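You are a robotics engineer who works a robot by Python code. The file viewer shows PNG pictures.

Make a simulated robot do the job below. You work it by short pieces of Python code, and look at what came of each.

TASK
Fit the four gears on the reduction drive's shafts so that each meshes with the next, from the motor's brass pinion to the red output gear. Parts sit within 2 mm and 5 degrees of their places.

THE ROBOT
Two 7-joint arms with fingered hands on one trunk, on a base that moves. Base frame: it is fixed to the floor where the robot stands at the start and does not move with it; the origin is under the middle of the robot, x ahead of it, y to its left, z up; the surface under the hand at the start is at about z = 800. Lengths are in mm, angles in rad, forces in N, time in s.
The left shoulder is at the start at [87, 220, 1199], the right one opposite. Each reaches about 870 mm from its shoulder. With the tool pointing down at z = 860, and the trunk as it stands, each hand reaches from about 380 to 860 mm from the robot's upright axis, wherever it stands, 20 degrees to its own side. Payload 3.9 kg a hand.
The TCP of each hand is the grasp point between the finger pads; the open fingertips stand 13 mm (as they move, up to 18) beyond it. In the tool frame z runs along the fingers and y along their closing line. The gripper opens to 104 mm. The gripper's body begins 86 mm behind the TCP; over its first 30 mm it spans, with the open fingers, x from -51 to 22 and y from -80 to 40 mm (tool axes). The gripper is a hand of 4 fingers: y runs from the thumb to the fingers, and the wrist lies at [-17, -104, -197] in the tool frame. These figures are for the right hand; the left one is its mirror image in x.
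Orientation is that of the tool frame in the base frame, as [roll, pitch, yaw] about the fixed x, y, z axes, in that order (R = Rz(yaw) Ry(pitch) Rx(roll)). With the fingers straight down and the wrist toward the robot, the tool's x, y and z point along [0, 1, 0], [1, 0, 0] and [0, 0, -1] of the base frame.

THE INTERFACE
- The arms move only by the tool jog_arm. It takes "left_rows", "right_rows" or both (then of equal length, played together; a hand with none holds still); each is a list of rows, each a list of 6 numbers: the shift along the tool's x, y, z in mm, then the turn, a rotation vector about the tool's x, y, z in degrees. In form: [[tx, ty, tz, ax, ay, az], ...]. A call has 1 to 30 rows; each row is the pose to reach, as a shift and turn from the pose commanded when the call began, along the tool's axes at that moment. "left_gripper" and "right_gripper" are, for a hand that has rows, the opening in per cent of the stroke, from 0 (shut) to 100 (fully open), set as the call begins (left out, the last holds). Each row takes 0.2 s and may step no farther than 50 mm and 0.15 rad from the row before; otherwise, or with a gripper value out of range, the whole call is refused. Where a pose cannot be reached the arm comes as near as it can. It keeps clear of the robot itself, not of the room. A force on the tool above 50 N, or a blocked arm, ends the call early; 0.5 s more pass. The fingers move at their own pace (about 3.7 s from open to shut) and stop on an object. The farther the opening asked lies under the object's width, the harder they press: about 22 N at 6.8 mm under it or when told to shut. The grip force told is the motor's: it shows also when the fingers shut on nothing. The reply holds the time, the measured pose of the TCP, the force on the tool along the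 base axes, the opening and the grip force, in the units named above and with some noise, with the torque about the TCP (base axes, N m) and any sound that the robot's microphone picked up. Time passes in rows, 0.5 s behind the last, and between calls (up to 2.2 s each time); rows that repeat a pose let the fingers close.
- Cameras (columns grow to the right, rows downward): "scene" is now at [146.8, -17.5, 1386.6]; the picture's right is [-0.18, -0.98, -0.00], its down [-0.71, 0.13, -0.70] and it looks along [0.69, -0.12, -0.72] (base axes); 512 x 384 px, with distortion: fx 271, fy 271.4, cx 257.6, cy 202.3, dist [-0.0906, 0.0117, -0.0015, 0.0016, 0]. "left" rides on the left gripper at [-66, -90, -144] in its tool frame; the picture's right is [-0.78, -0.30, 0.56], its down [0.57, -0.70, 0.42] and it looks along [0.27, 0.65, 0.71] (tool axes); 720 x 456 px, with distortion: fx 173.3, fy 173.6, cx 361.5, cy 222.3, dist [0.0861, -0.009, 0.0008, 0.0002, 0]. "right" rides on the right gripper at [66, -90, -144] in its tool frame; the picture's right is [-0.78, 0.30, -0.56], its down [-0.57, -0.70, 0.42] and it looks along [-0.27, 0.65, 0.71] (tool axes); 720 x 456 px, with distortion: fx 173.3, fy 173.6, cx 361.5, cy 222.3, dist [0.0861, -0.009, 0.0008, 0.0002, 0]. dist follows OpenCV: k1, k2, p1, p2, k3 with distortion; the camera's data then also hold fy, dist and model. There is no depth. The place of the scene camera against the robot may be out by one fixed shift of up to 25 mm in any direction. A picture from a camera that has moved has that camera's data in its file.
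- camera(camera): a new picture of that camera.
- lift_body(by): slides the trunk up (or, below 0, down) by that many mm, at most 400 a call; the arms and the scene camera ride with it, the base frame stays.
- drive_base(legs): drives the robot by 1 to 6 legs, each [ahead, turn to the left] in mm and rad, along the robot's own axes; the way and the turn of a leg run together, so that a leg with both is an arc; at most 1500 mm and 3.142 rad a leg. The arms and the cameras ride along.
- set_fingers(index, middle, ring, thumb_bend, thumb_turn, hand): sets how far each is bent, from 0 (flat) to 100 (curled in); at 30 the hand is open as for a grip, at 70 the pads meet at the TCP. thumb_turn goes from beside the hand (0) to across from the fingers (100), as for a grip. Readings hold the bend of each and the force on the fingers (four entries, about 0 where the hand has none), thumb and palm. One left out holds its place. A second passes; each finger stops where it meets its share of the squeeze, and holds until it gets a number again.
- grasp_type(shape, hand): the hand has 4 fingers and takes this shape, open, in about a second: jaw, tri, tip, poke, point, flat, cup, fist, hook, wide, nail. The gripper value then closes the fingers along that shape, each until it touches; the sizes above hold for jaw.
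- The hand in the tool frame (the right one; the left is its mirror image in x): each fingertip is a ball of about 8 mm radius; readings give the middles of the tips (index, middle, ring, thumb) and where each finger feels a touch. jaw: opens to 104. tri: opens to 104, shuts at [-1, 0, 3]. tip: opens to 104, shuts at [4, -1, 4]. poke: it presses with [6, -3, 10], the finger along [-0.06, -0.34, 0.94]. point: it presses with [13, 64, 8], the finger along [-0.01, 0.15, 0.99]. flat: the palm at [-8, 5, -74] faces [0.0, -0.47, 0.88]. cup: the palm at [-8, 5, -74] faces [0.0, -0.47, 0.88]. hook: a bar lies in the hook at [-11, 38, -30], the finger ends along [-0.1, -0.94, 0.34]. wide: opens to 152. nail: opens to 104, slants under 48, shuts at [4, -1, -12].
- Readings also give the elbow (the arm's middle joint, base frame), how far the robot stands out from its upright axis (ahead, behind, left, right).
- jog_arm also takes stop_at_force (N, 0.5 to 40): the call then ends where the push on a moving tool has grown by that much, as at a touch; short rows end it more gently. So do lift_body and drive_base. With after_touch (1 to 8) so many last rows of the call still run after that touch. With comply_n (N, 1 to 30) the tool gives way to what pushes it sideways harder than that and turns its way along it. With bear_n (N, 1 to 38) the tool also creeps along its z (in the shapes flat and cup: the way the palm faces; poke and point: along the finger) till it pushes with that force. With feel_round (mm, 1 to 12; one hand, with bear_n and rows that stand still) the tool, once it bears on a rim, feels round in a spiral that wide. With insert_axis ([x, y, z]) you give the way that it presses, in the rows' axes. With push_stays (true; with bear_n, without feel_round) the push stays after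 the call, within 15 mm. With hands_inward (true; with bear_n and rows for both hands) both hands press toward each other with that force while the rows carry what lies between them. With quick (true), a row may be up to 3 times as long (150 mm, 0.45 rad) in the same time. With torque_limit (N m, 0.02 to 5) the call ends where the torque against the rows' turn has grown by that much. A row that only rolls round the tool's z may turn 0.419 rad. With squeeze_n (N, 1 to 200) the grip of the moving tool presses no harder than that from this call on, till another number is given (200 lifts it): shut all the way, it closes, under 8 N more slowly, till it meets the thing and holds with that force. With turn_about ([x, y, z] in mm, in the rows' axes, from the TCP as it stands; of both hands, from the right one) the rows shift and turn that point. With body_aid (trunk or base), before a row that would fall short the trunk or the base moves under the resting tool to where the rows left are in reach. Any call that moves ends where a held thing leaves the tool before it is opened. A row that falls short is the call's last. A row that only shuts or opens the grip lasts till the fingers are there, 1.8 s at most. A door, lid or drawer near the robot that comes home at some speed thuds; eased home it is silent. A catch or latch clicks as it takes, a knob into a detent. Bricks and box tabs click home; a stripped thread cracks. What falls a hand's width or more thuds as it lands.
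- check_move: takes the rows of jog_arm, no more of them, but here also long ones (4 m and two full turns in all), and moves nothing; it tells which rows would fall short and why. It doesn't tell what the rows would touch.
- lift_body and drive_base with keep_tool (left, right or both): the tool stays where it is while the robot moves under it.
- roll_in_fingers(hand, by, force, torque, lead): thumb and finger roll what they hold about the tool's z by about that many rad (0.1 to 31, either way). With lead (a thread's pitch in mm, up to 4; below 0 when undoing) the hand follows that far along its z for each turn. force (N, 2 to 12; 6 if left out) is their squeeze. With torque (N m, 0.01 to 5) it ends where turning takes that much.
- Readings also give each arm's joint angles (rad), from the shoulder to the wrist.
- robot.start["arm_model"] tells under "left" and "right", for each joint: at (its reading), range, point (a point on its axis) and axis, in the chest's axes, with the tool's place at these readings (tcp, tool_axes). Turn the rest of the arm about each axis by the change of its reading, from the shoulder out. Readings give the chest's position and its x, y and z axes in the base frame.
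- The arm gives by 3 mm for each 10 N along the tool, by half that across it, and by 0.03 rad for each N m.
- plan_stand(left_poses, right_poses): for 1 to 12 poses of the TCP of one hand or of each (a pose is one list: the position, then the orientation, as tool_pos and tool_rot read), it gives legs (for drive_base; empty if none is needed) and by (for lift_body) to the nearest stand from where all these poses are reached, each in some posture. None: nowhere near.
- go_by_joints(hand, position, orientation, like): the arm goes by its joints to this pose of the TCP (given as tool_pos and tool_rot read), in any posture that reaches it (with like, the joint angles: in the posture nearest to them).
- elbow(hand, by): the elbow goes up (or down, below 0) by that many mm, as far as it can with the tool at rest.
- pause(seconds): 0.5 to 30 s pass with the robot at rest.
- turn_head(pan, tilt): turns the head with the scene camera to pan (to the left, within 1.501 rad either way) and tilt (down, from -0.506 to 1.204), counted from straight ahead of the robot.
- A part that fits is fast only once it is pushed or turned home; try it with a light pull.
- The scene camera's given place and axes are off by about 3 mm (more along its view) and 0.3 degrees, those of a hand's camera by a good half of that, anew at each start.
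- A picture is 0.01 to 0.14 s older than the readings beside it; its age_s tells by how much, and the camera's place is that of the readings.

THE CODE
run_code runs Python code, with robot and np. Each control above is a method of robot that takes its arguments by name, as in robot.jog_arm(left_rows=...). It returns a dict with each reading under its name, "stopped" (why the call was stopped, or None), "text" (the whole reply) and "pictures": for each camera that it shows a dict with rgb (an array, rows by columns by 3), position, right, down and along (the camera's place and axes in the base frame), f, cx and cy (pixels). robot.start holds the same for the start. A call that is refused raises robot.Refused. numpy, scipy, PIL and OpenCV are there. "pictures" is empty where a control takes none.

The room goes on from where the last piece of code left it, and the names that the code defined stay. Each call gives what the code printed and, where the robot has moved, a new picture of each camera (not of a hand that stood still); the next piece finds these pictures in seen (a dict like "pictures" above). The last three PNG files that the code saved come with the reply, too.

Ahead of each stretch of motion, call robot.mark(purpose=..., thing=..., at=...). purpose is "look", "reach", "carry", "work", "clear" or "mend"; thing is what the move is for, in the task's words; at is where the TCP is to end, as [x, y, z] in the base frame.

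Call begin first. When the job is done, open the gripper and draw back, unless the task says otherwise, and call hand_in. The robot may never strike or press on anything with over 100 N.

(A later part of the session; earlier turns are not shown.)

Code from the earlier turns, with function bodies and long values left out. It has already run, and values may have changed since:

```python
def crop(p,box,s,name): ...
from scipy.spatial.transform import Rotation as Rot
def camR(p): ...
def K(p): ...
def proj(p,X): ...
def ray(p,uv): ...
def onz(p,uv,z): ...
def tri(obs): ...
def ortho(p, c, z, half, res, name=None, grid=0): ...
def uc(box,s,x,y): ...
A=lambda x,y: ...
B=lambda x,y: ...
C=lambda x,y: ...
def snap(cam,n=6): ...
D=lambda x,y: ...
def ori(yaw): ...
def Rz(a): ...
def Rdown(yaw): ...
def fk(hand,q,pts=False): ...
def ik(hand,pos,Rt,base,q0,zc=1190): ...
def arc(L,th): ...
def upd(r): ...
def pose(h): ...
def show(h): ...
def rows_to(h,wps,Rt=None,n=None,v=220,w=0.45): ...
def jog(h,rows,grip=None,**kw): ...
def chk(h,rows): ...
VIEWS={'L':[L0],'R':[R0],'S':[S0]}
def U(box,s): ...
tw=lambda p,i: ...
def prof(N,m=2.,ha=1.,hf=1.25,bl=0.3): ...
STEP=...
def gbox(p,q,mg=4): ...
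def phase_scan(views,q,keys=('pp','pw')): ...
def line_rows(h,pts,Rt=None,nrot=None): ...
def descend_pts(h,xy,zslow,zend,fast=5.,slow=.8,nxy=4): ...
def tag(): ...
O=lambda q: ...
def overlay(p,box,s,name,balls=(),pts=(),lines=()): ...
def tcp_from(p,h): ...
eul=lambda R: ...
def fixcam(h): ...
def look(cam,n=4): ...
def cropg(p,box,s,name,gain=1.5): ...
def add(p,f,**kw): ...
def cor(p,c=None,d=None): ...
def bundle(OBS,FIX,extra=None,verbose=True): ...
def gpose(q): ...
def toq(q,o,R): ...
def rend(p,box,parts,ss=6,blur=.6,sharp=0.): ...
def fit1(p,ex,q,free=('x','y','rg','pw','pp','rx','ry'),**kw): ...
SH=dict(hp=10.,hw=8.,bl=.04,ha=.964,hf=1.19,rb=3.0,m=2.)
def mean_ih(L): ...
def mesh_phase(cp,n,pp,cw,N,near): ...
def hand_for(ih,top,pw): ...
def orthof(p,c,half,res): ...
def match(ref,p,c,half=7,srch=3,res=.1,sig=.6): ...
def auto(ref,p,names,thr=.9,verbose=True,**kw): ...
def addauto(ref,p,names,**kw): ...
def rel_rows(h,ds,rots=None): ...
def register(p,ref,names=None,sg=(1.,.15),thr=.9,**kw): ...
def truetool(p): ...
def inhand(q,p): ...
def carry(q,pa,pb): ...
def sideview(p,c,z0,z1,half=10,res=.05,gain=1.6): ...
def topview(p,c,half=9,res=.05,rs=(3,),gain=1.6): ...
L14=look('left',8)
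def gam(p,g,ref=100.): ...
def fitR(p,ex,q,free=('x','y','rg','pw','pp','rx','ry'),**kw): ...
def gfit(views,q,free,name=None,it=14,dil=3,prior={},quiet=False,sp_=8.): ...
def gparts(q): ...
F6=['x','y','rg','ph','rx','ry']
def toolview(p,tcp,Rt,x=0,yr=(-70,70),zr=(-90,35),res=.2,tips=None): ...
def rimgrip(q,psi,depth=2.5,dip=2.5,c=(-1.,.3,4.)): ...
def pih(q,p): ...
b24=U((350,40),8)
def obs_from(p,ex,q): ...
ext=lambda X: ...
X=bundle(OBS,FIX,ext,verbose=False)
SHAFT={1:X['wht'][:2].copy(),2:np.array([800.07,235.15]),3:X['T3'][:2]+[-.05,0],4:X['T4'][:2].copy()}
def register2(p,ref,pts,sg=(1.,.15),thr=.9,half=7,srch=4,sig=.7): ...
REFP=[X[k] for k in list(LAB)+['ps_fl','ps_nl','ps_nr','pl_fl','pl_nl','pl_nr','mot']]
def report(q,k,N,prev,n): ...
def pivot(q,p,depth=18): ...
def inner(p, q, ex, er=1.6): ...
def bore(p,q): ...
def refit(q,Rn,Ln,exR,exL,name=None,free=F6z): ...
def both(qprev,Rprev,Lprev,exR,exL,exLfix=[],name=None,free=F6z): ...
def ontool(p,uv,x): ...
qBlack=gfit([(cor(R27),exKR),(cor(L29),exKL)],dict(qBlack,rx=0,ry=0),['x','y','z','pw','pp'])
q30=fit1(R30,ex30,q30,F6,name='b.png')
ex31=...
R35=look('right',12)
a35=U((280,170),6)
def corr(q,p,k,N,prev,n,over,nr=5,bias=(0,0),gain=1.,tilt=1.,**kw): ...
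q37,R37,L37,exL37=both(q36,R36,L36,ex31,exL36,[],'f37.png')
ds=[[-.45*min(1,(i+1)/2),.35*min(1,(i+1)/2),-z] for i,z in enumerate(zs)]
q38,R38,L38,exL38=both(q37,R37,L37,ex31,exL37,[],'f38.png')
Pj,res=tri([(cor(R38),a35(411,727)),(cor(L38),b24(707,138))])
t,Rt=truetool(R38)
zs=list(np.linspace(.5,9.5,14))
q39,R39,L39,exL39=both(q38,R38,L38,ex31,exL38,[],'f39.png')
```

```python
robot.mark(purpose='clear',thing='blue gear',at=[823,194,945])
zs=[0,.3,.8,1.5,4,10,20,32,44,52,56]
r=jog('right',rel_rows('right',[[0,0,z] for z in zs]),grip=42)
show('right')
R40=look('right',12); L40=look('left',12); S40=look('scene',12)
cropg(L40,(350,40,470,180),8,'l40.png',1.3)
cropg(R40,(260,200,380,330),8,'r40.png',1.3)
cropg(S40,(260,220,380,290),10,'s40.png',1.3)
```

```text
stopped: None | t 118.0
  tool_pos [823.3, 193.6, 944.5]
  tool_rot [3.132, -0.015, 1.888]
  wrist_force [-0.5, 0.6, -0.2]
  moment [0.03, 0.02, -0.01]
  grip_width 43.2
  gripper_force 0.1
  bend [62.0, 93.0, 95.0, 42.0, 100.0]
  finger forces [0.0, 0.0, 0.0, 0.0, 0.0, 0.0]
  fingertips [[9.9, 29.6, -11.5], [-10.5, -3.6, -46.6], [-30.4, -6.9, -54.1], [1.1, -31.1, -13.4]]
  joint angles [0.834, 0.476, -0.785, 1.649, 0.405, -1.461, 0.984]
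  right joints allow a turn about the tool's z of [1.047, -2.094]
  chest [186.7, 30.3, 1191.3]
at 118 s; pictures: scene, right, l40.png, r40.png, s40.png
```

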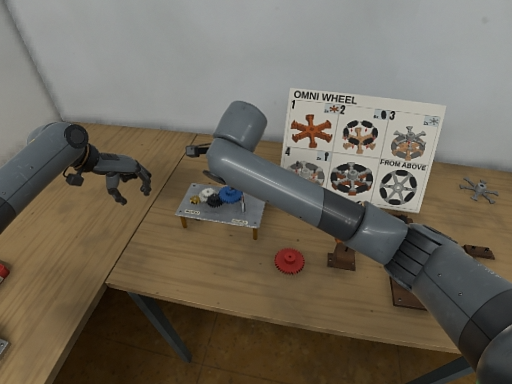

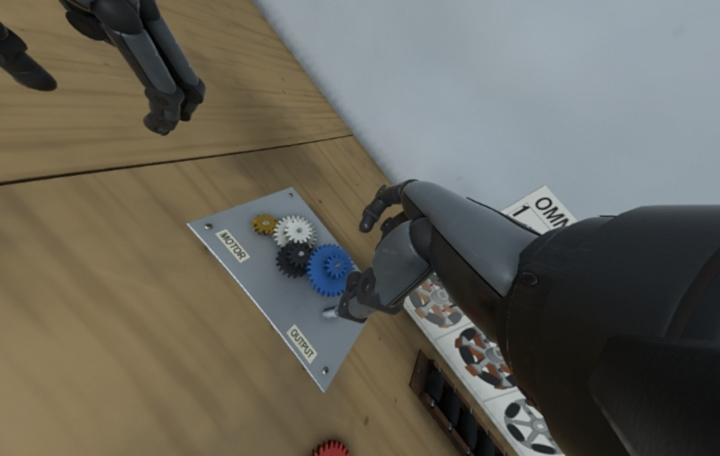

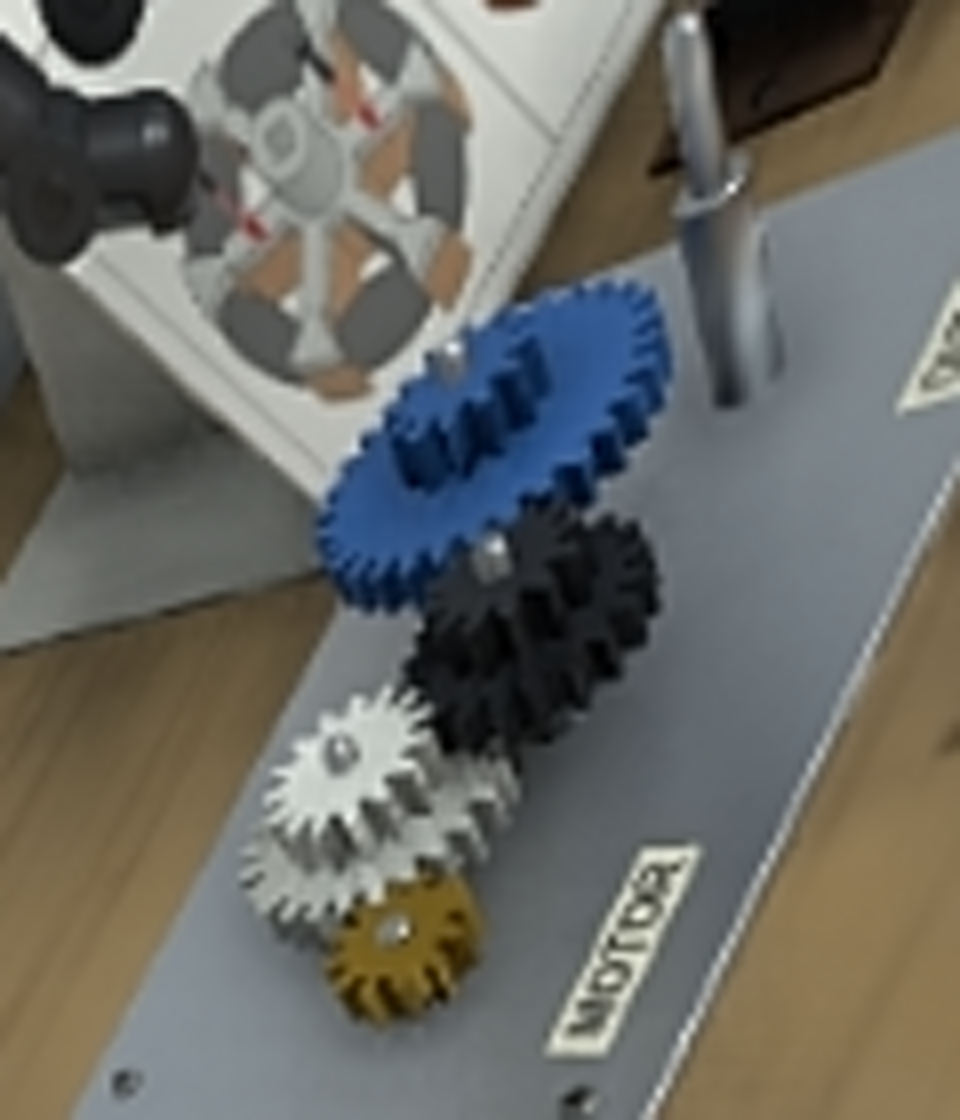

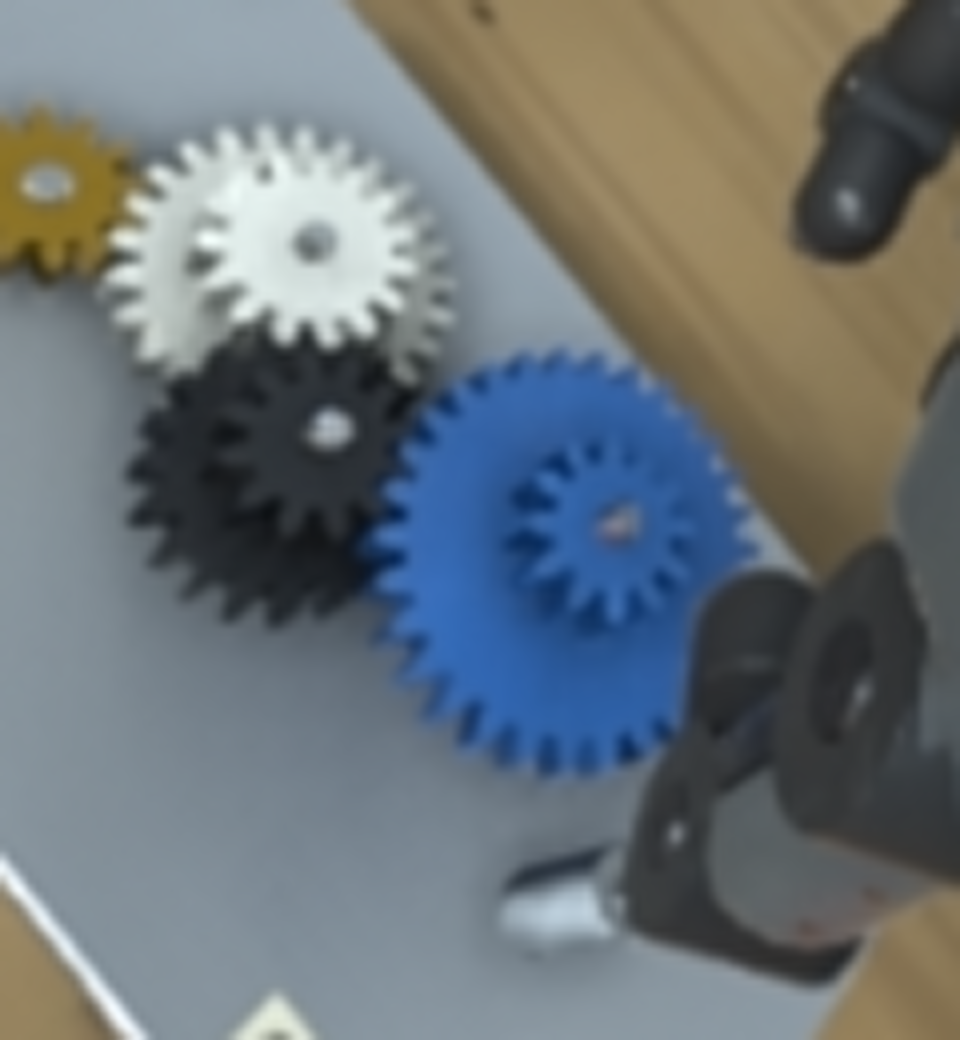

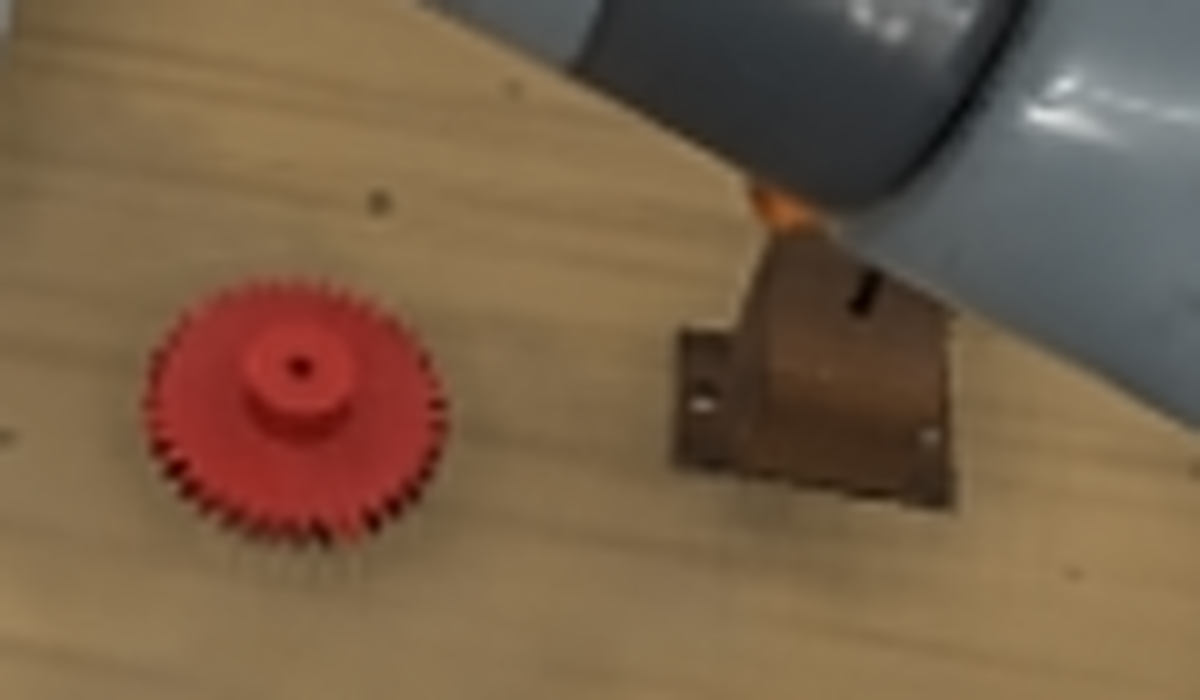

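```python
register2(R40,R35,REFP,srch=5,sg=(2.,.2),thr=.9); register2(L40,L14,REFP+[X['T4'],X['T4']-[0,0,22.5]],thr=.93)
a40=U((260,200),8)
exR40=[[a40(*p) for p in [(630,800),(680,730),(685,610),(740,565),(810,570),(900,530),(900,900)]],[a40(*p) for p in [(300,330),(470,330),(470,400),(410,470),(400,560),(360,620),(300,620)]]]
exL40=[[b24(*p) for p in [(410,640),(440,555),(480,525),(520,505),(565,490),(660,520),(660,700)]]]
qs={**q39,**SH,'rx':0.,'ry':0.}
print(SH)
qBlue=gfit([(cor(R40),exR40),(cor(L40),exL40)],qs,['x','y','z','pw','pp'],name='f40.png')
qq=gfit([(cor(R40),exR40)],dict(qBlue,z=903.6),['x','y','pw','pp'])
qq=gfit([(cor(L40),exL40)],dict(qBlue,z=903.6),['x','y','pw','pp'])
qR0=dict(q30,x=698.,y=30.5,z=822.,N=35,n=-13,hp=14.,rx=0.,ry=0.)
print(proj(cor(S40),O(qR0)), STEP)
```

```text
reg R 11 pts [ 0.782  0.783  0.234  0.018  0.154 -0.136] median px 0.05
reg L 11 pts [ 0.205  0.049 -0.048  0.081 -0.011 -0.051] median px 0.08
{'hp': 10.0, 'hw': 8.0, 'bl': 0.04, 'ha': 0.964, 'hf': 1.19, 'rb': 3.0, 'm': 2.0}
RL rms 3.85 z=903.39 pw=1.105 x=819.765(0.038) y=197.700(0.040) z=903.386(0.044) pw=1.105(0.001) pp=1.319(0.004)
R rms 3.07 z=903.60 pw=1.104 x=819.583(0.041) y=197.714(0.039) pw=1.104(0.002) pp=1.317(0.004)
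L rms 4.87 z=903.60 pw=1.108 x=819.799(0.074) y=197.923(0.076) pw=1.108(0.003) pp=1.316(0.007)
[290.602 256.419] {'x': 0.15, 'y': 0.15, 'z': 0.15, 'hp': 0.2, 'hw': 0.3, 'pw': 0.008, 'pp': 0.012, 'rb': 0.15, 'bl': 0.15, 'ha': 0.08, 'hf': 0.08, 'rx': 0.02, 'ry': 0.02, 'm': 0.015, 'blur': 0.05, 'n': 0.15, 'hs': 0.2, 'sharp': 0.1, 'rg': 1.2, 'ph': 0.01}
at 118 s; pictures: f40.png
```

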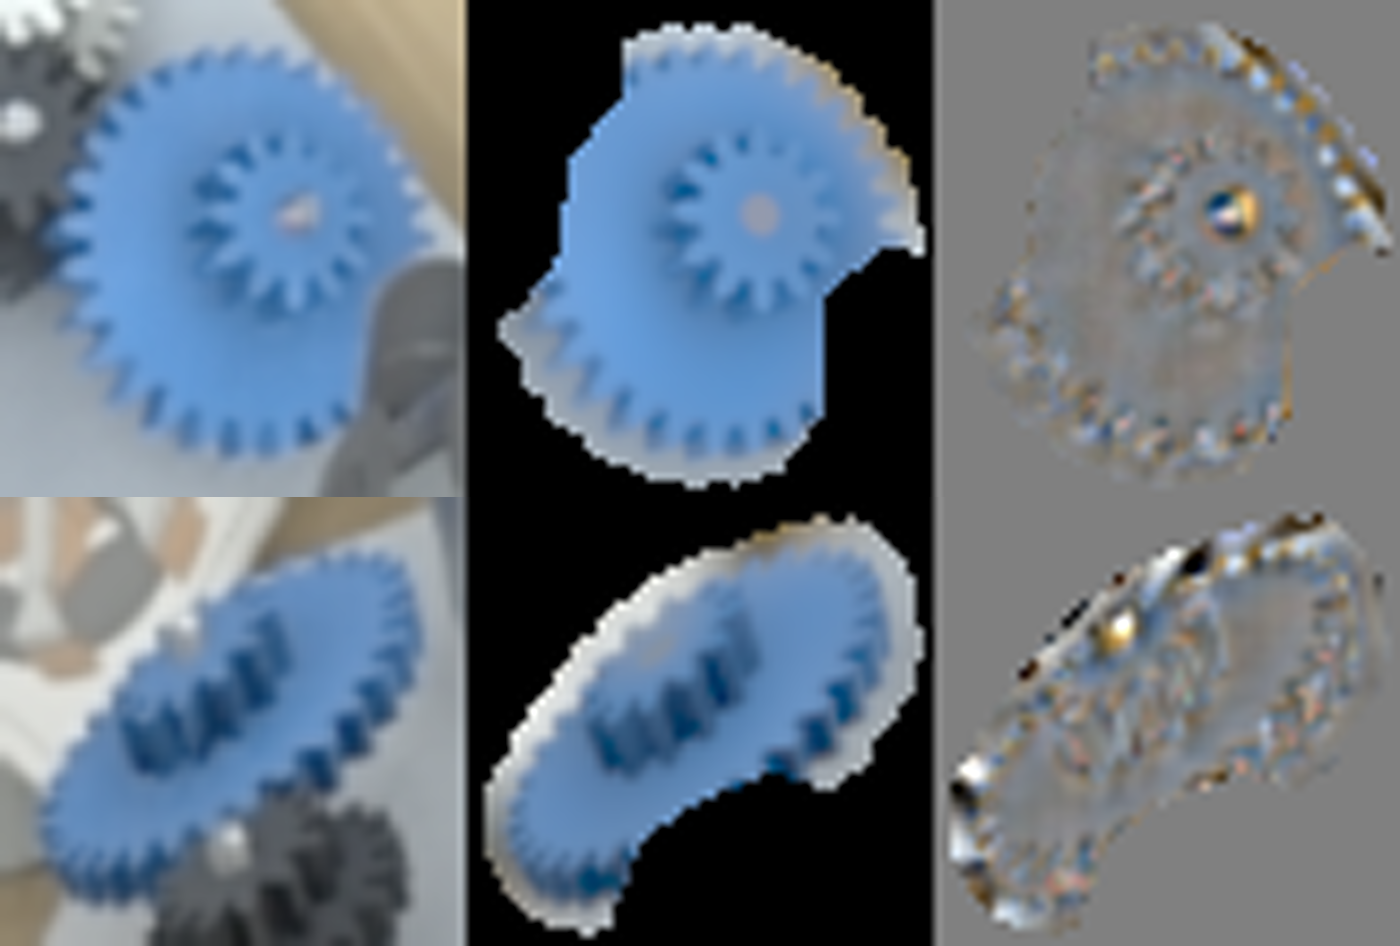

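```python
qBlue['pp']=1.317
vs=[(cor(S40),[])]
qR=phase_scan(vs,qR0)
qR=gfit(vs,qR,['x','y','pw','hp','n'],name='fr.png')
print(O(qR),qR['hp'],qR['n'],qR['pw'])
Sx=VIEWS['S'][-2]
print(len(VIEWS['S']),Sx['position'],S40['position'])
for uv in [(335,238),(369,235)]:
    print([onz(cor(S40),uv,z).round() for z in (890,905,920)])
for psi in (0,.2):
    rows=rows_to('right',[[770,110,950],[700,32,875]],Rdown(psi)); chk('right',rows)
```

```text
S rms 2.63 z=822.00 pw=0.219 x=698.305(0.128) y=32.879(0.082) pw=0.219(0.003) hp=14.351(0.227) n=-12.918(0.178)
[698.305  32.879 822.   ] 14.351081351660266 -12.91827682113086 0.21883703302384214
12 [ 330.4   59.9 1388.2] [ 330.3   60.2 1387.6]
[array([715., -62., 890.]), array([704., -58., 905.]), array([692., -54., 920.])]
[array([ 735., -140.,  890.]), array([ 722., -134.,  905.]), array([ 710., -128.,  920.])]
every row is in reach
right fingertips at the last pose, as now bent (base frame): [[728.0, 43.0, 886.0], [695.0, 22.0, 921.0], [692.0, 3.0, 929.0], [668.0, 35.0, 888.0]]
every row is in reach
right fingertips at the last pose, as now bent (base frame): [[725.0, 49.0, 886.0], [697.0, 22.0, 921.0], [698.0, 3.0, 929.0], [668.0, 28.0, 888.0]]
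at 118 s; pictures: scene, fr.png
```

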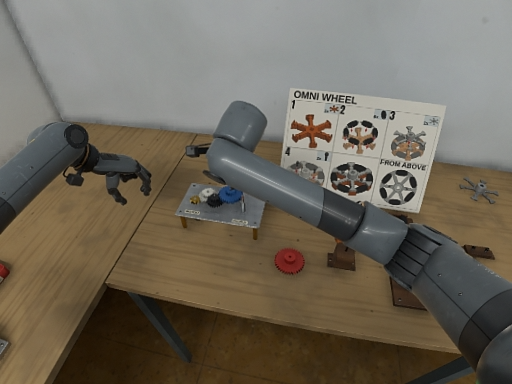

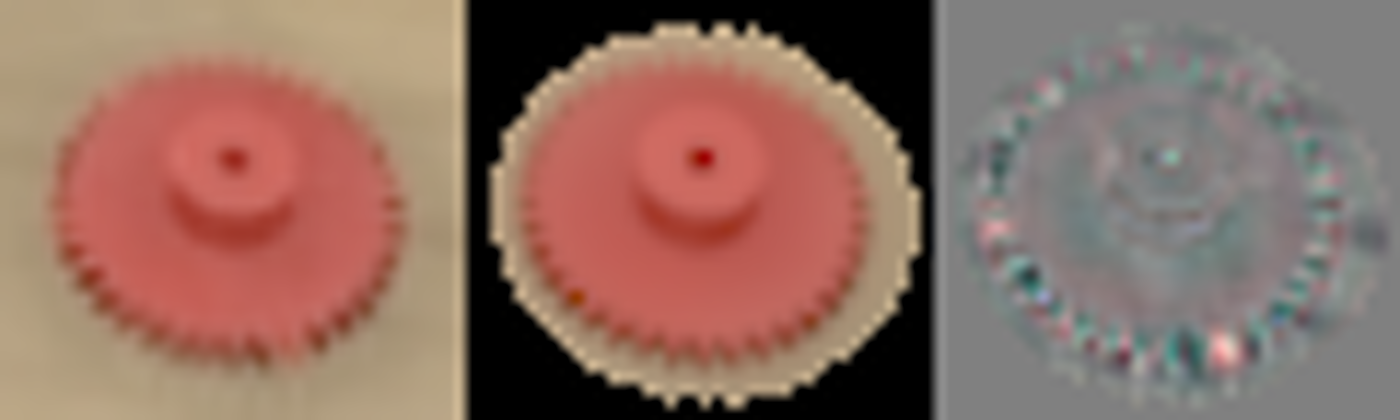

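```python
robot.mark(purpose='reach',thing='red output gear',at=[698,34,822])
r=upd(robot.grasp_type(shape='tri',hand='right'))
Rg=Rdown(.25)
rows=rows_to('right',[[775,125,958],[712,50,915],[698,34,852]],Rg)
print(np.round(rows_to.path))
r=jog('right',rows,grip=42)
show('right')
R41=look('right',12)
cropg(R41,(270,180,420,330),6,'r41.png',1.2)
```

```text
[[819. 187. 945.]
 [807. 170. 949.]
 [787. 143. 952.]
 [763. 111. 947.]
 [737.  80. 932.]
 [715.  54. 908.]
 [704.  41. 880.]
 [700.  36. 859.]
 [698.  34. 852.]]
stopped: None | t 121.4
  tool_pos [693.2, 33.7, 851.3]
  tool_rot [-3.139, -0.001, 1.819]
  wrist_force [0.0, 0.9, -0.6]
  moment [0.04, 0.02, 0.0]
  grip_width 43.3
  gripper_force 0.0
  bend [53.0, 53.0, 95.0, 54.0, 100.0]
  finger forces [0.0, 0.0, 0.0, 0.1, 0.0, 0.1]
  fingertips [[9.1, 28.6, 4.3], [-11.1, 29.8, 3.3], [-30.4, -6.9, -54.1], [0.4, -30.7, 3.2]]
  joint angles [0.194, 0.833, -0.75, 2.255, 0.152, -1.414, 1.121]
  right joints allow a turn about the tool's z of [1.222, -4.363]
  chest [185.9, 30.0, 1191.1]
at 121 s; pictures: scene, right, r41.png
```

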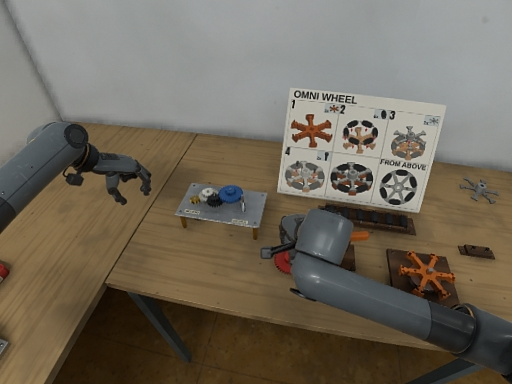

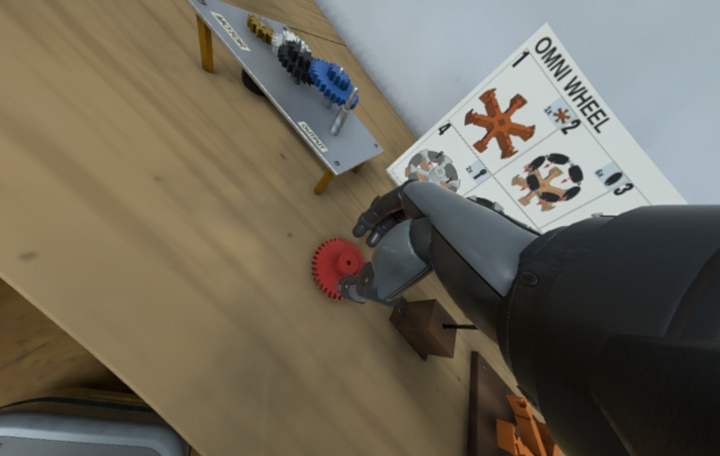

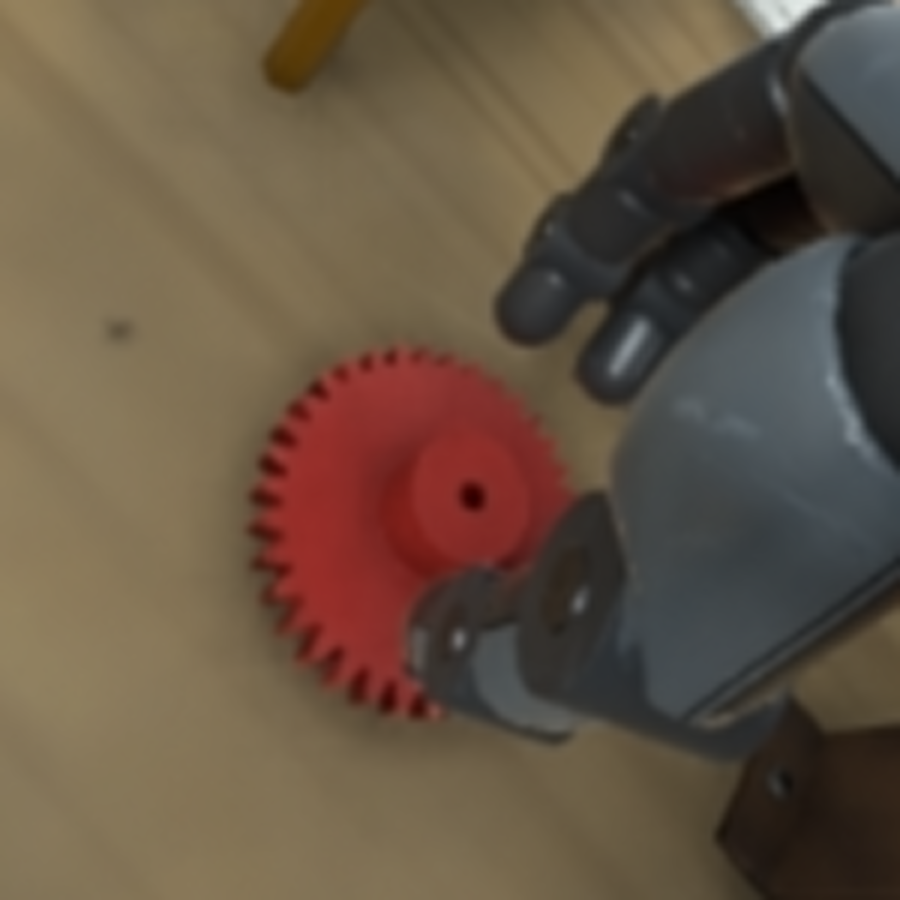

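```python
a41=U((270,180),6)
ex41=[[a41(*p) for p in [(450,730),(405,690),(398,625),(425,580),(480,558),(520,565),(565,500),(610,480),(620,420),(700,420),(700,760)]]]
vs=[(cor(R41),ex41)]
q=dict(qR,hp=14.,n=-13.)
b=onz(cor(R41),a41(473,496),822.); q.update(x=b[0],y=b[1])
for N in (34,35,36):
    qq=phase_scan(vs,dict(q,N=N)); qq=gfit(vs,qq,['x','y','pw'])
    if N==35: q41=qq
q41b=gfit(vs,q41,['x','y','pw','hp','n','hw','rb'],name='f41.png')
q41c=fit1(R41,ex41,q41,F6)
pih(q41,R41); pih(q41c,R41)
```

```text
R rms 3.02 z=822.00 pw=-0.027 x=696.556(0.054) y=32.340(0.049) pw=-0.027(0.002)
R rms 2.08 z=822.00 pw=0.033 x=697.091(0.029) y=31.381(0.030) pw=0.033(0.001)
R rms 2.64 z=822.00 pw=0.096 x=697.820(0.043) y=30.561(0.043) pw=0.096(0.001)
R rms 2.04 z=822.00 pw=0.033 x=697.067(0.040) y=31.388(0.031) pw=0.033(0.001) hp=13.924(0.078) n=-12.817(0.092) hw=8.180(0.202) rb=2.971(0.057)
R rms 2.05 z=821.45 pw=0.034 x=697.408(0.040) y=31.256(0.039) rg=0.000(0.288) ph=0.000(0.002) rx=0.007(0.004) ry=0.008(0.004)
   in tool [-3.233  3.279 29.288] axis [ 0.001 -0.003 -1.   ] turn 102.32 tip depth under top [-24.9 -25.9 -26.2]
   in tool [-3.432  3.556 29.84 ] axis [-0.007  0.004 -1.   ] turn 102.25 tip depth under top [-25.5 -26.7 -26.5]
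at 121 s; pictures: f41.png
```

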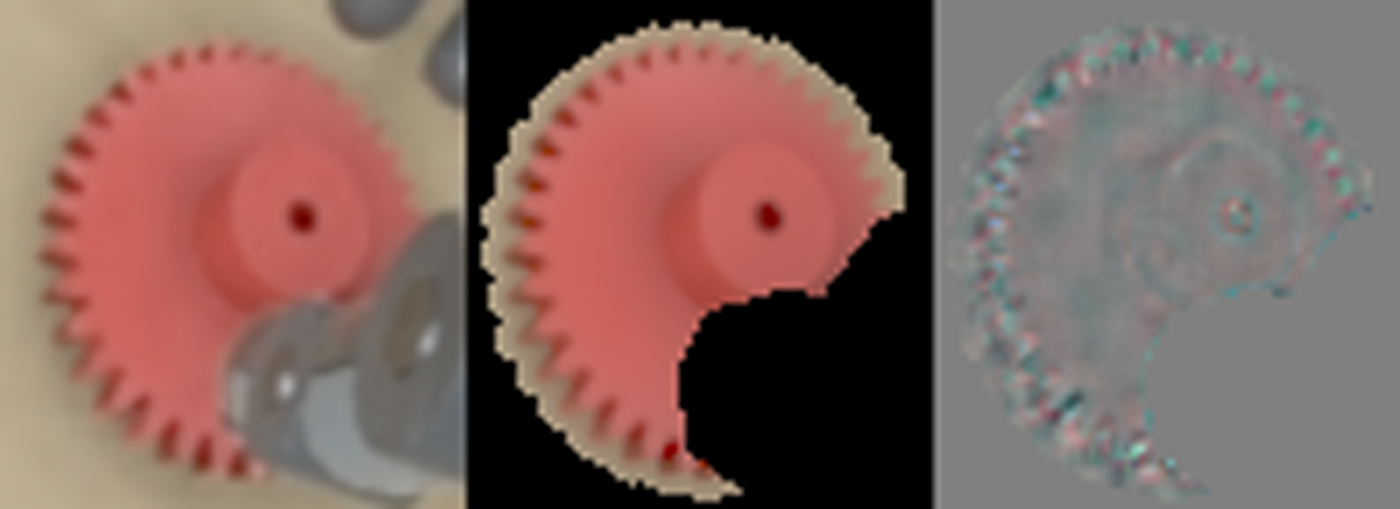

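```python
zs=[2,6,11,16,20,23.5,26,27.7,28.8,29.5]
r=jog('right',[[-2.1*min(1,z/18),2.0*min(1,z/18),z,0,0,0] for z in zs],grip=35,stop_at_force=3)
show('right')
R42=look('right',12)
cropg(R42,(270,180,420,330),6,'r42.png',1.2)
```

```text
stopped: None | t 123.7
  tool_pos [699.6, 34.8, 821.9]
  tool_rot [-3.139, 0.0, 1.818]
  wrist_force [0.6, -0.6, -0.2]
  moment [-0.01, -0.06, -0.01]
  grip_width 35.9
  gripper_force 0.1
  bend [56.0, 56.0, 95.0, 56.0, 100.0]
  finger forces [0.0, 0.0, 0.0, 0.0, 0.1, 0.0]
  fingertips [[8.6, 26.5, 4.8], [-10.9, 26.5, 4.1], [-30.4, -6.9, -54.1], [0.1, -26.8, 3.2]]
  joint angles [0.185, 0.822, -0.791, 2.176, 0.112, -1.335, 1.138]
  right joints allow a turn about the tool's z of [1.222, -4.363]
  chest [185.7, 30.3, 1192.2]
at 124 s; pictures: scene, right, r42.png
```

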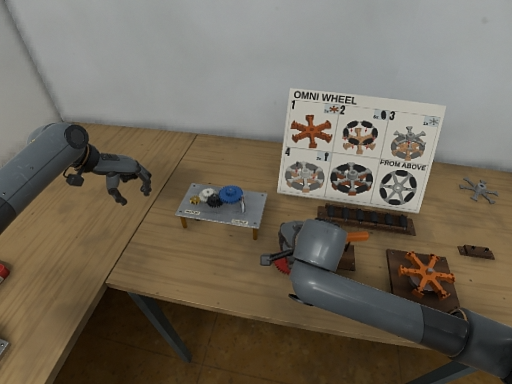

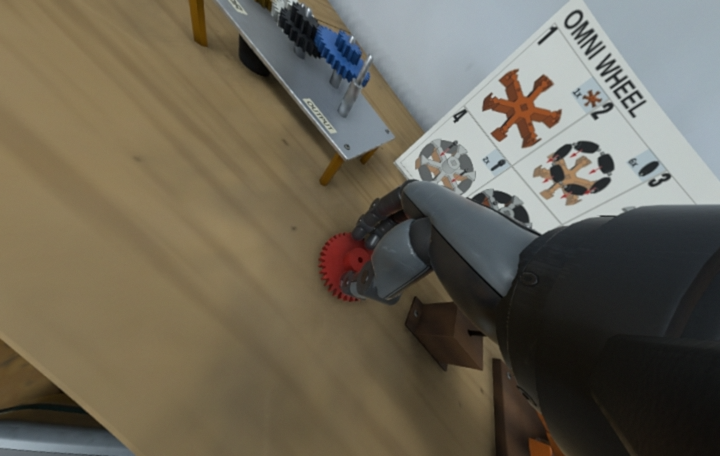

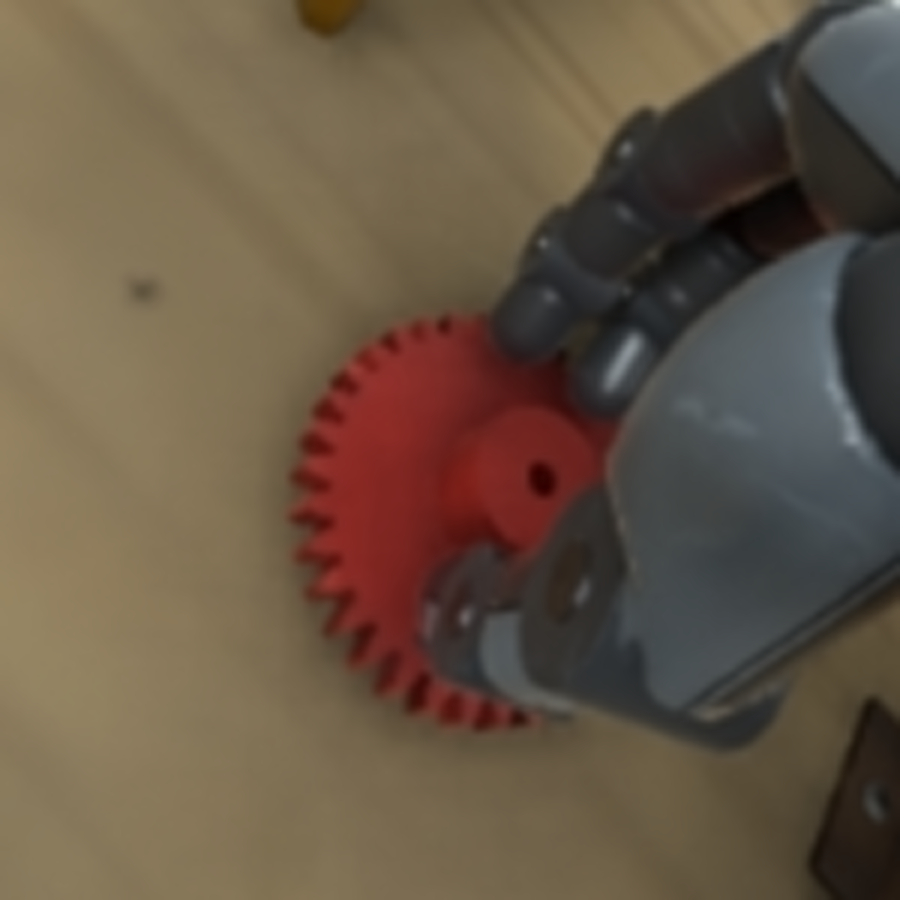

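```python
ex42=[[a41(*p) for p in [(545,730),(500,700),(440,685),(412,640),(412,590),(440,550),(490,532),(525,548),(560,500),(600,478),(605,440),(620,410),(700,420),(700,760)]],
      [a41(*p) for p in [(485,290),(485,345),(520,370),(560,365),(570,410),(610,428),(700,400),(600,250)]]]
q42=gfit([(cor(R42),ex42)],q41,['x','y','pw'])
q42c=fit1(R42,ex42,q42,F6,name='f42.png')
pih(q42,R42); pih(q42c,R42)
```

```text
R rms 2.16 z=822.00 pw=0.033 x=697.610(0.036) y=31.790(0.037) pw=0.033(0.001)
R rms 2.14 z=821.15 pw=0.033 x=698.133(0.043) y=31.544(0.038) rg=0.000(0.282) ph=0.000(0.002) rx=0.004(0.005) ry=0.007(0.005)
   in tool [-2.432 -2.666 -0.093] axis [-0.    -0.003 -1.   ] turn 102.27 tip depth under top [5.  4.3 3.2]
   in tool [-2.798 -2.217  0.756] axis [-0.005  0.003 -1.   ] turn 102.28 tip depth under top [4.  3.2 2.5]
at 124 s; pictures: f42.png
```

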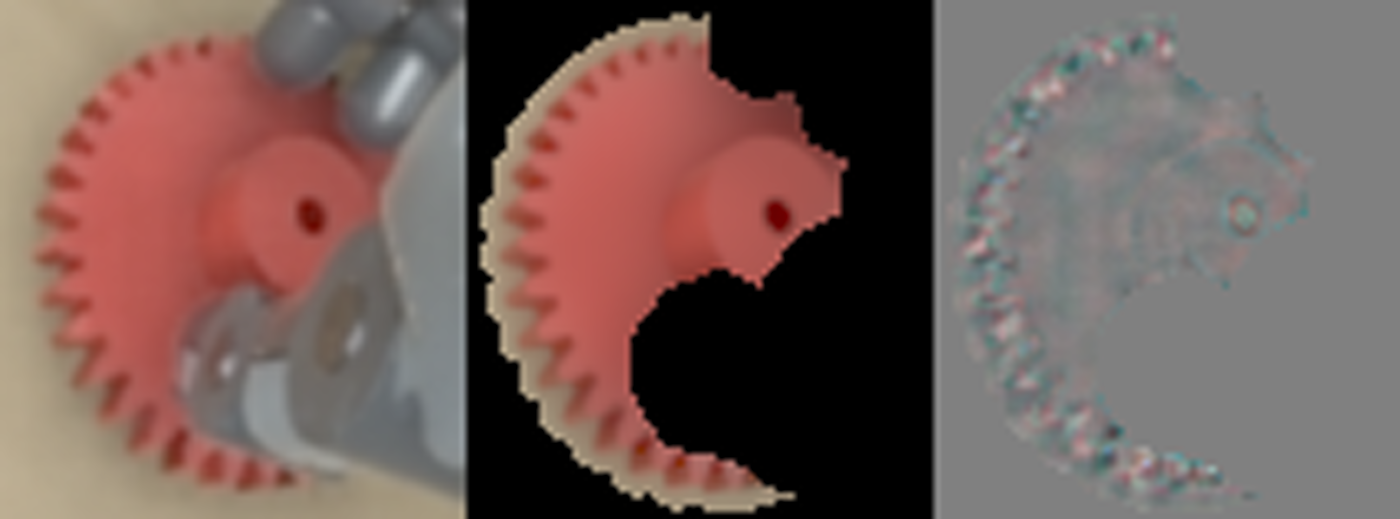

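```python
rows=[[-.7,-1.6,.1,0,0,0],[-1.3,-2.9,.3,0,0,0]]+[[-1.3,-2.9,.3,0,0,0]]*4
r=jog('right',rows,grip=0,squeeze_n=8)
show('right')
R43=look('right',12)
cropg(R43,(270,180,420,330),6,'r43.png',1.2)
```

```text
stopped: None | t 125.3
  tool_pos [696.4, 33.3, 821.9]
  tool_rot [-3.141, 0.0, 1.818]
  wrist_force [-0.6, -0.1, 0.0]
  moment [-0.01, -0.05, 0.04]
  grip_width 17.3
  gripper_force 5.7
  bend [64.0, 64.0, 98.0, 62.0, 100.0]
  finger forces [2.1, 4.1, 0.0, 0.0, 5.9, 0.0]
  fingertips [[8.5, 15.5, 4.6], [-10.8, 15.9, 4.1], [-29.7, -6.7, -59.0], [-0.3, -18.9, 2.9]]
  joint angles [0.176, 0.826, -0.791, 2.185, 0.105, -1.333, 1.14]
  left_mean force [0.02, -0.06, -0.2]
  right_mean force [0.05, 0.05, 0.31]
  right_touch [[6.7, 10.0, 3.8], [-9.5, 9.6, 4.1], None, [-0.7, -12.5, 2.9]]
  right joints allow a turn about the tool's z of [1.222, -4.363]
  chest [185.7, 30.4, 1192.2]
at 125 s; pictures: scene, right, r43.png
```

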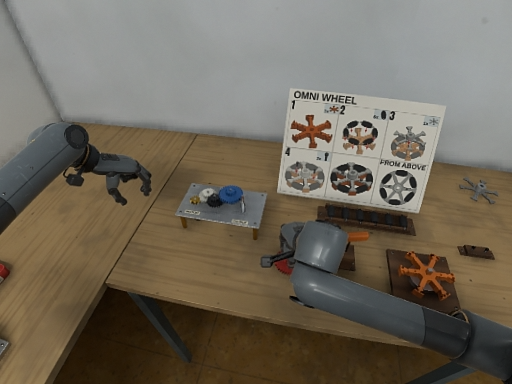

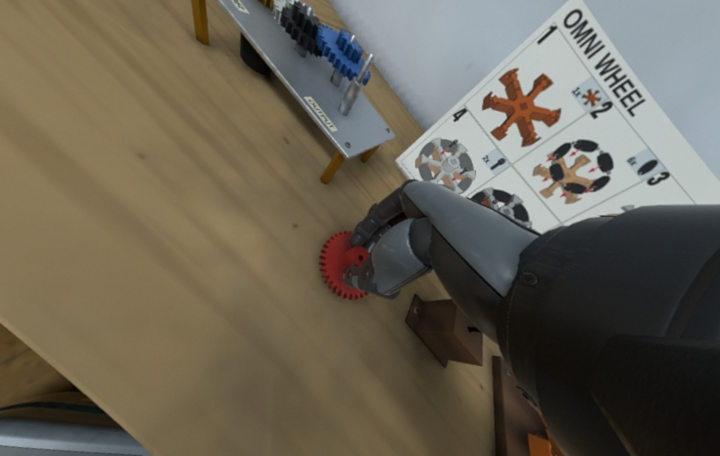

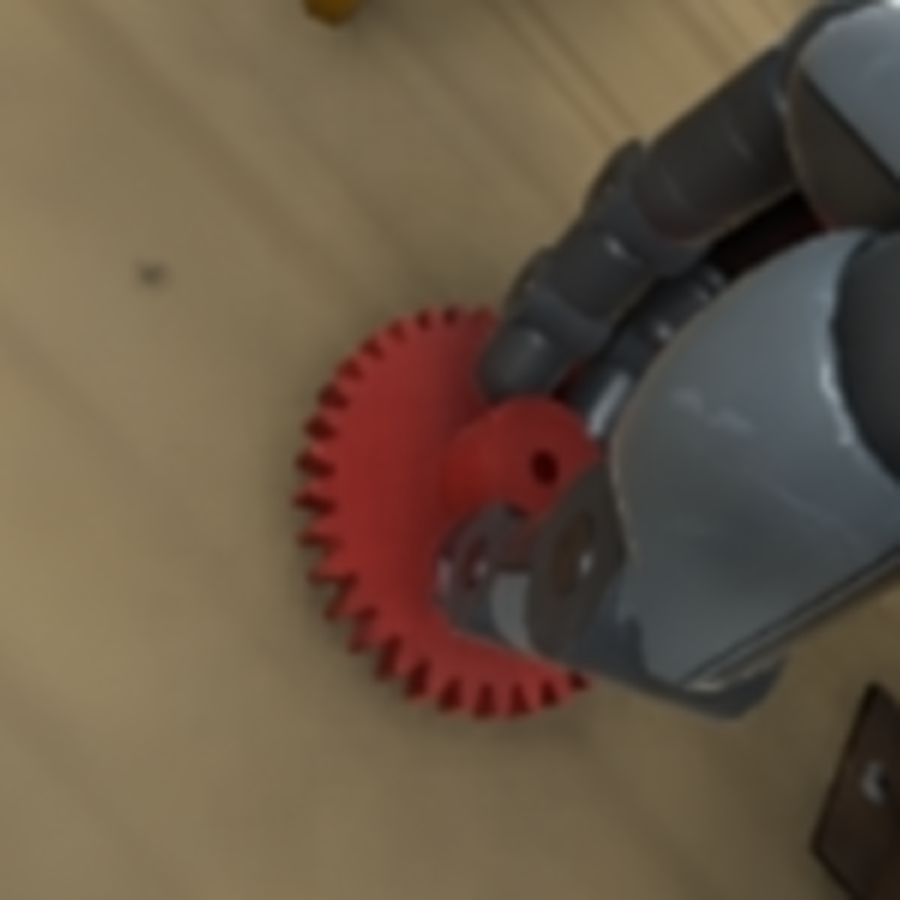

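```python
ex43=[[a41(*p) for p in [(600,690),(530,665),(450,640),(425,595),(425,550),(455,510),(495,490),(535,505),(570,465),(602,452),(605,425),(620,400),(700,420),(700,760)]],
      [a41(*p) for p in [(490,290),(490,330),(470,365),(475,398),(505,408),(535,402),(570,415),(598,448),(700,400),(600,250)]]]
q43=gfit([(cor(R43),ex43)],q42,['x','y','pw']); pih(q43,R43)
q43=fit1(R43,ex43,q43,F6); pih(q43,R43)
robot.mark(purpose='carry',thing='red output gear',at=[791,162,917])
r=jog('right',rel_rows('right',[[0,0,z] for z in (2,7,15,24,30)]))
show('right')
R44=look('right',14)
q44=fit1(R44,ex43,carry(q43,R43,R44),F6,name='f44.png'); pih(q44,R44)
for p,q in ((R43,q43),(R44,q44)):
    o,R=gpose(q); print(proj(cor(p),o).round(2),proj(cor(p),o-22*R[:,2]).round(2))
```

```text
R rms 1.95 z=822.00 pw=0.014 x=696.370(0.026) y=31.116(0.032) pw=0.014(0.001)
   in tool [-2.111 -0.563 -0.1  ] axis [-0.    -0.001 -1.   ] turn 103.36 tip depth under top [4.7 4.2 3. ]
R rms 1.92 z=821.91 pw=0.014 x=696.434(0.033) y=31.089(0.034) rg=0.000(0.229) ph=0.000(0.002) rx=-0.000(0.004) ry=-0.000(0.004)
   in tool [-2.152 -0.508 -0.007] axis [ 0.    -0.001 -1.   ] turn 103.34 tip depth under top [4.6 4.1 2.9]
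stopped: None | t 126.7
  tool_pos [696.2, 31.4, 854.1]
  tool_rot [-3.141, 0.001, 1.821]
  wrist_force [0.7, 0.2, 0.0]
  moment [0.0, 0.01, 0.01]
  grip_width 17.3
  gripper_force 5.4
  bend [65.0, 64.0, 100.0, 62.0, 100.0]
  finger forces [1.9, 4.1, 0.0, 0.0, 6.0, 0.0]
  fingertips [[8.5, 15.5, 4.6], [-10.8, 15.9, 4.1], [-29.9, -5.1, -64.0], [-0.3, -19.4, 2.1]]
  joint angles [0.197, 0.841, -0.745, 2.253, 0.161, -1.408, 1.119]
  right_touch [[4.2, 8.5, 3.7], [-10.0, 9.6, 3.9], None, [-1.3, -12.9, 3.4]]
  right joints allow a turn about the tool's z of [1.222, -4.363]
  chest [185.7, 30.4, 1192.2]
R rms 2.45 z=853.95 pw=0.025 x=696.226(0.049) y=29.066(0.053) rg=0.000(0.324) ph=0.000(0.002) rx=-0.001(0.005) ry=0.003(0.006)
   in tool [-2.268 -0.553  0.156] axis [-0.001  0.003 -1.   ] turn 102.89 tip depth under top [4.4 3.9 2. ]
[360.33 257.52] [349.57 262.97]
[360.32 257.65] [349.53 263.14]
at 127 s; pictures: scene, right, f44.png
```

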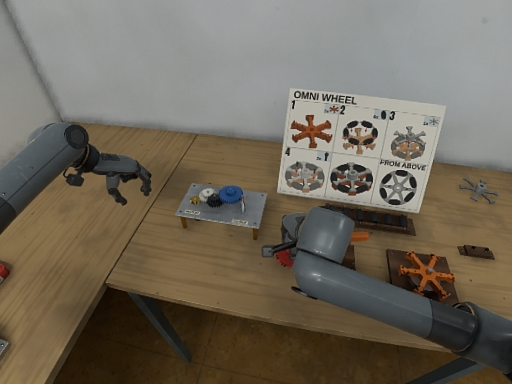

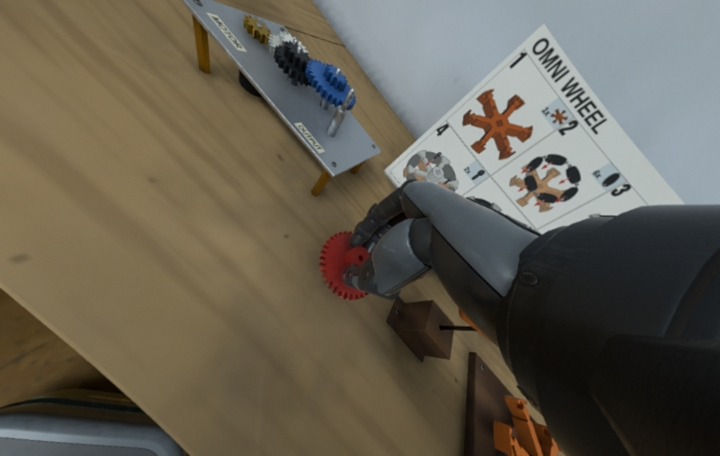

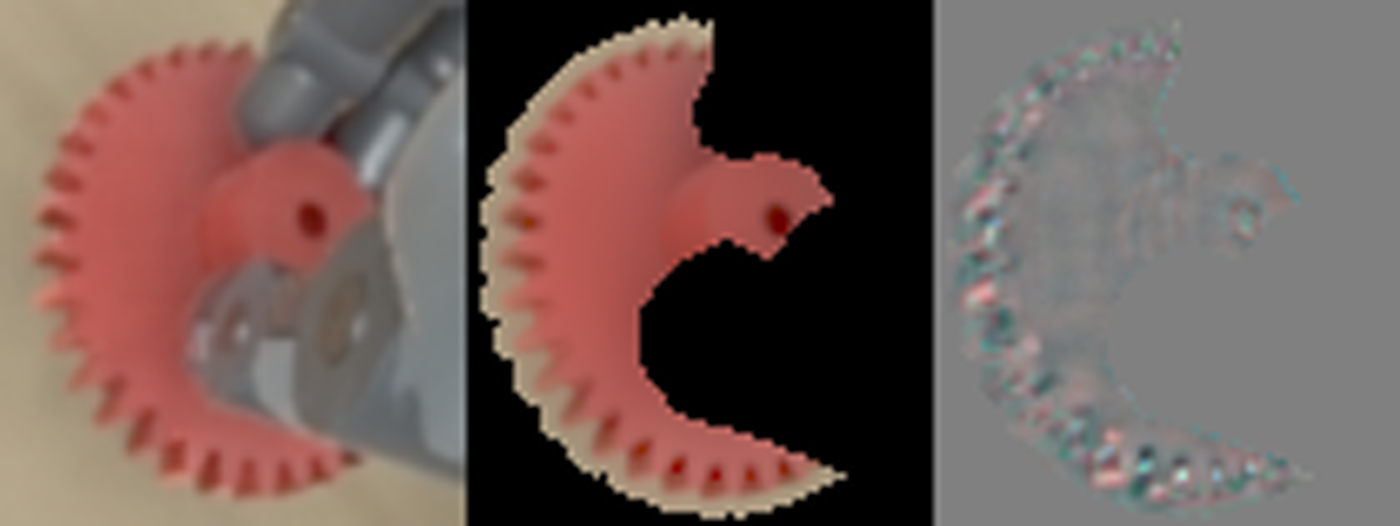

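```python
ih=inhand(q44,R44)
pwT=mesh_phase(SHAFT[3],12,qBlue['pp'],SHAFT[4],35,q44['pw']+.04)
pT,RT=hand_for(ih,[*SHAFT[4],917.7+22+7],pwT)
print(pwT,pT,Rot.from_matrix(RT).as_euler('xyz'))
rows=rows_to('right',[[705,45,925],[750,105,978],[pT[0],pT[1],975],pT],RT,n=14)
print(np.round(rows_to.path))
r=jog('right',rows+[rows[-1]])
show('right')
R45=look('right',12); L45=look('left',12)
cropg(R45,(270,180,420,330),6,'r45.png',1.2)
cropg(L45,(370,0,490,120),8,'l45.png',1.3)
```

```text
0.1321431187492379 [790.239 163.201 946.855] [3.139 0.001 1.928]
[[697.  32. 857.]
 [698.  34. 866.]
 [700.  37. 881.]
 [703.  41. 900.]
 [709.  50. 921.]
 [719.  64. 940.]
 [732.  81. 957.]
 [747. 101. 969.]
 [762. 122. 976.]
 [775. 141. 976.]
 [786. 157. 971.]
 [790. 163. 959.]
 [790. 163. 950.]
 [790. 163. 947.]]
stopped: None | t 129.8
  tool_pos [793.0, 164.6, 942.9]
  tool_rot [3.141, 0.001, 1.922]
  wrist_force [0.8, -0.1, -0.8]
  moment [0.0, 0.01, 0.02]
  grip_width 15.1
  gripper_force 5.8
  bend [64.0, 63.0, 100.0, 63.0, 100.0]
  finger forces [2.3, 3.7, 0.0, 0.0, 5.7, 0.0]
  fingertips [[8.5, 15.5, 4.6], [-11.7, 15.3, 4.8], [-30.4, -4.2, -64.1], [-0.1, -19.0, 2.4]]
  joint angles [0.744, 0.56, -0.775, 1.836, 0.414, -1.515, 0.981]
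  right_touch [[5.0, 9.5, 3.7], [-10.1, 10.6, 4.9], None, [-2.1, -12.8, 3.5]]
  right joints allow a turn about the tool's z of [0.873, -2.618]
  chest [185.8, 30.4, 1192.1]
at 130 s; pictures: scene, right, r45.png, l45.png
```

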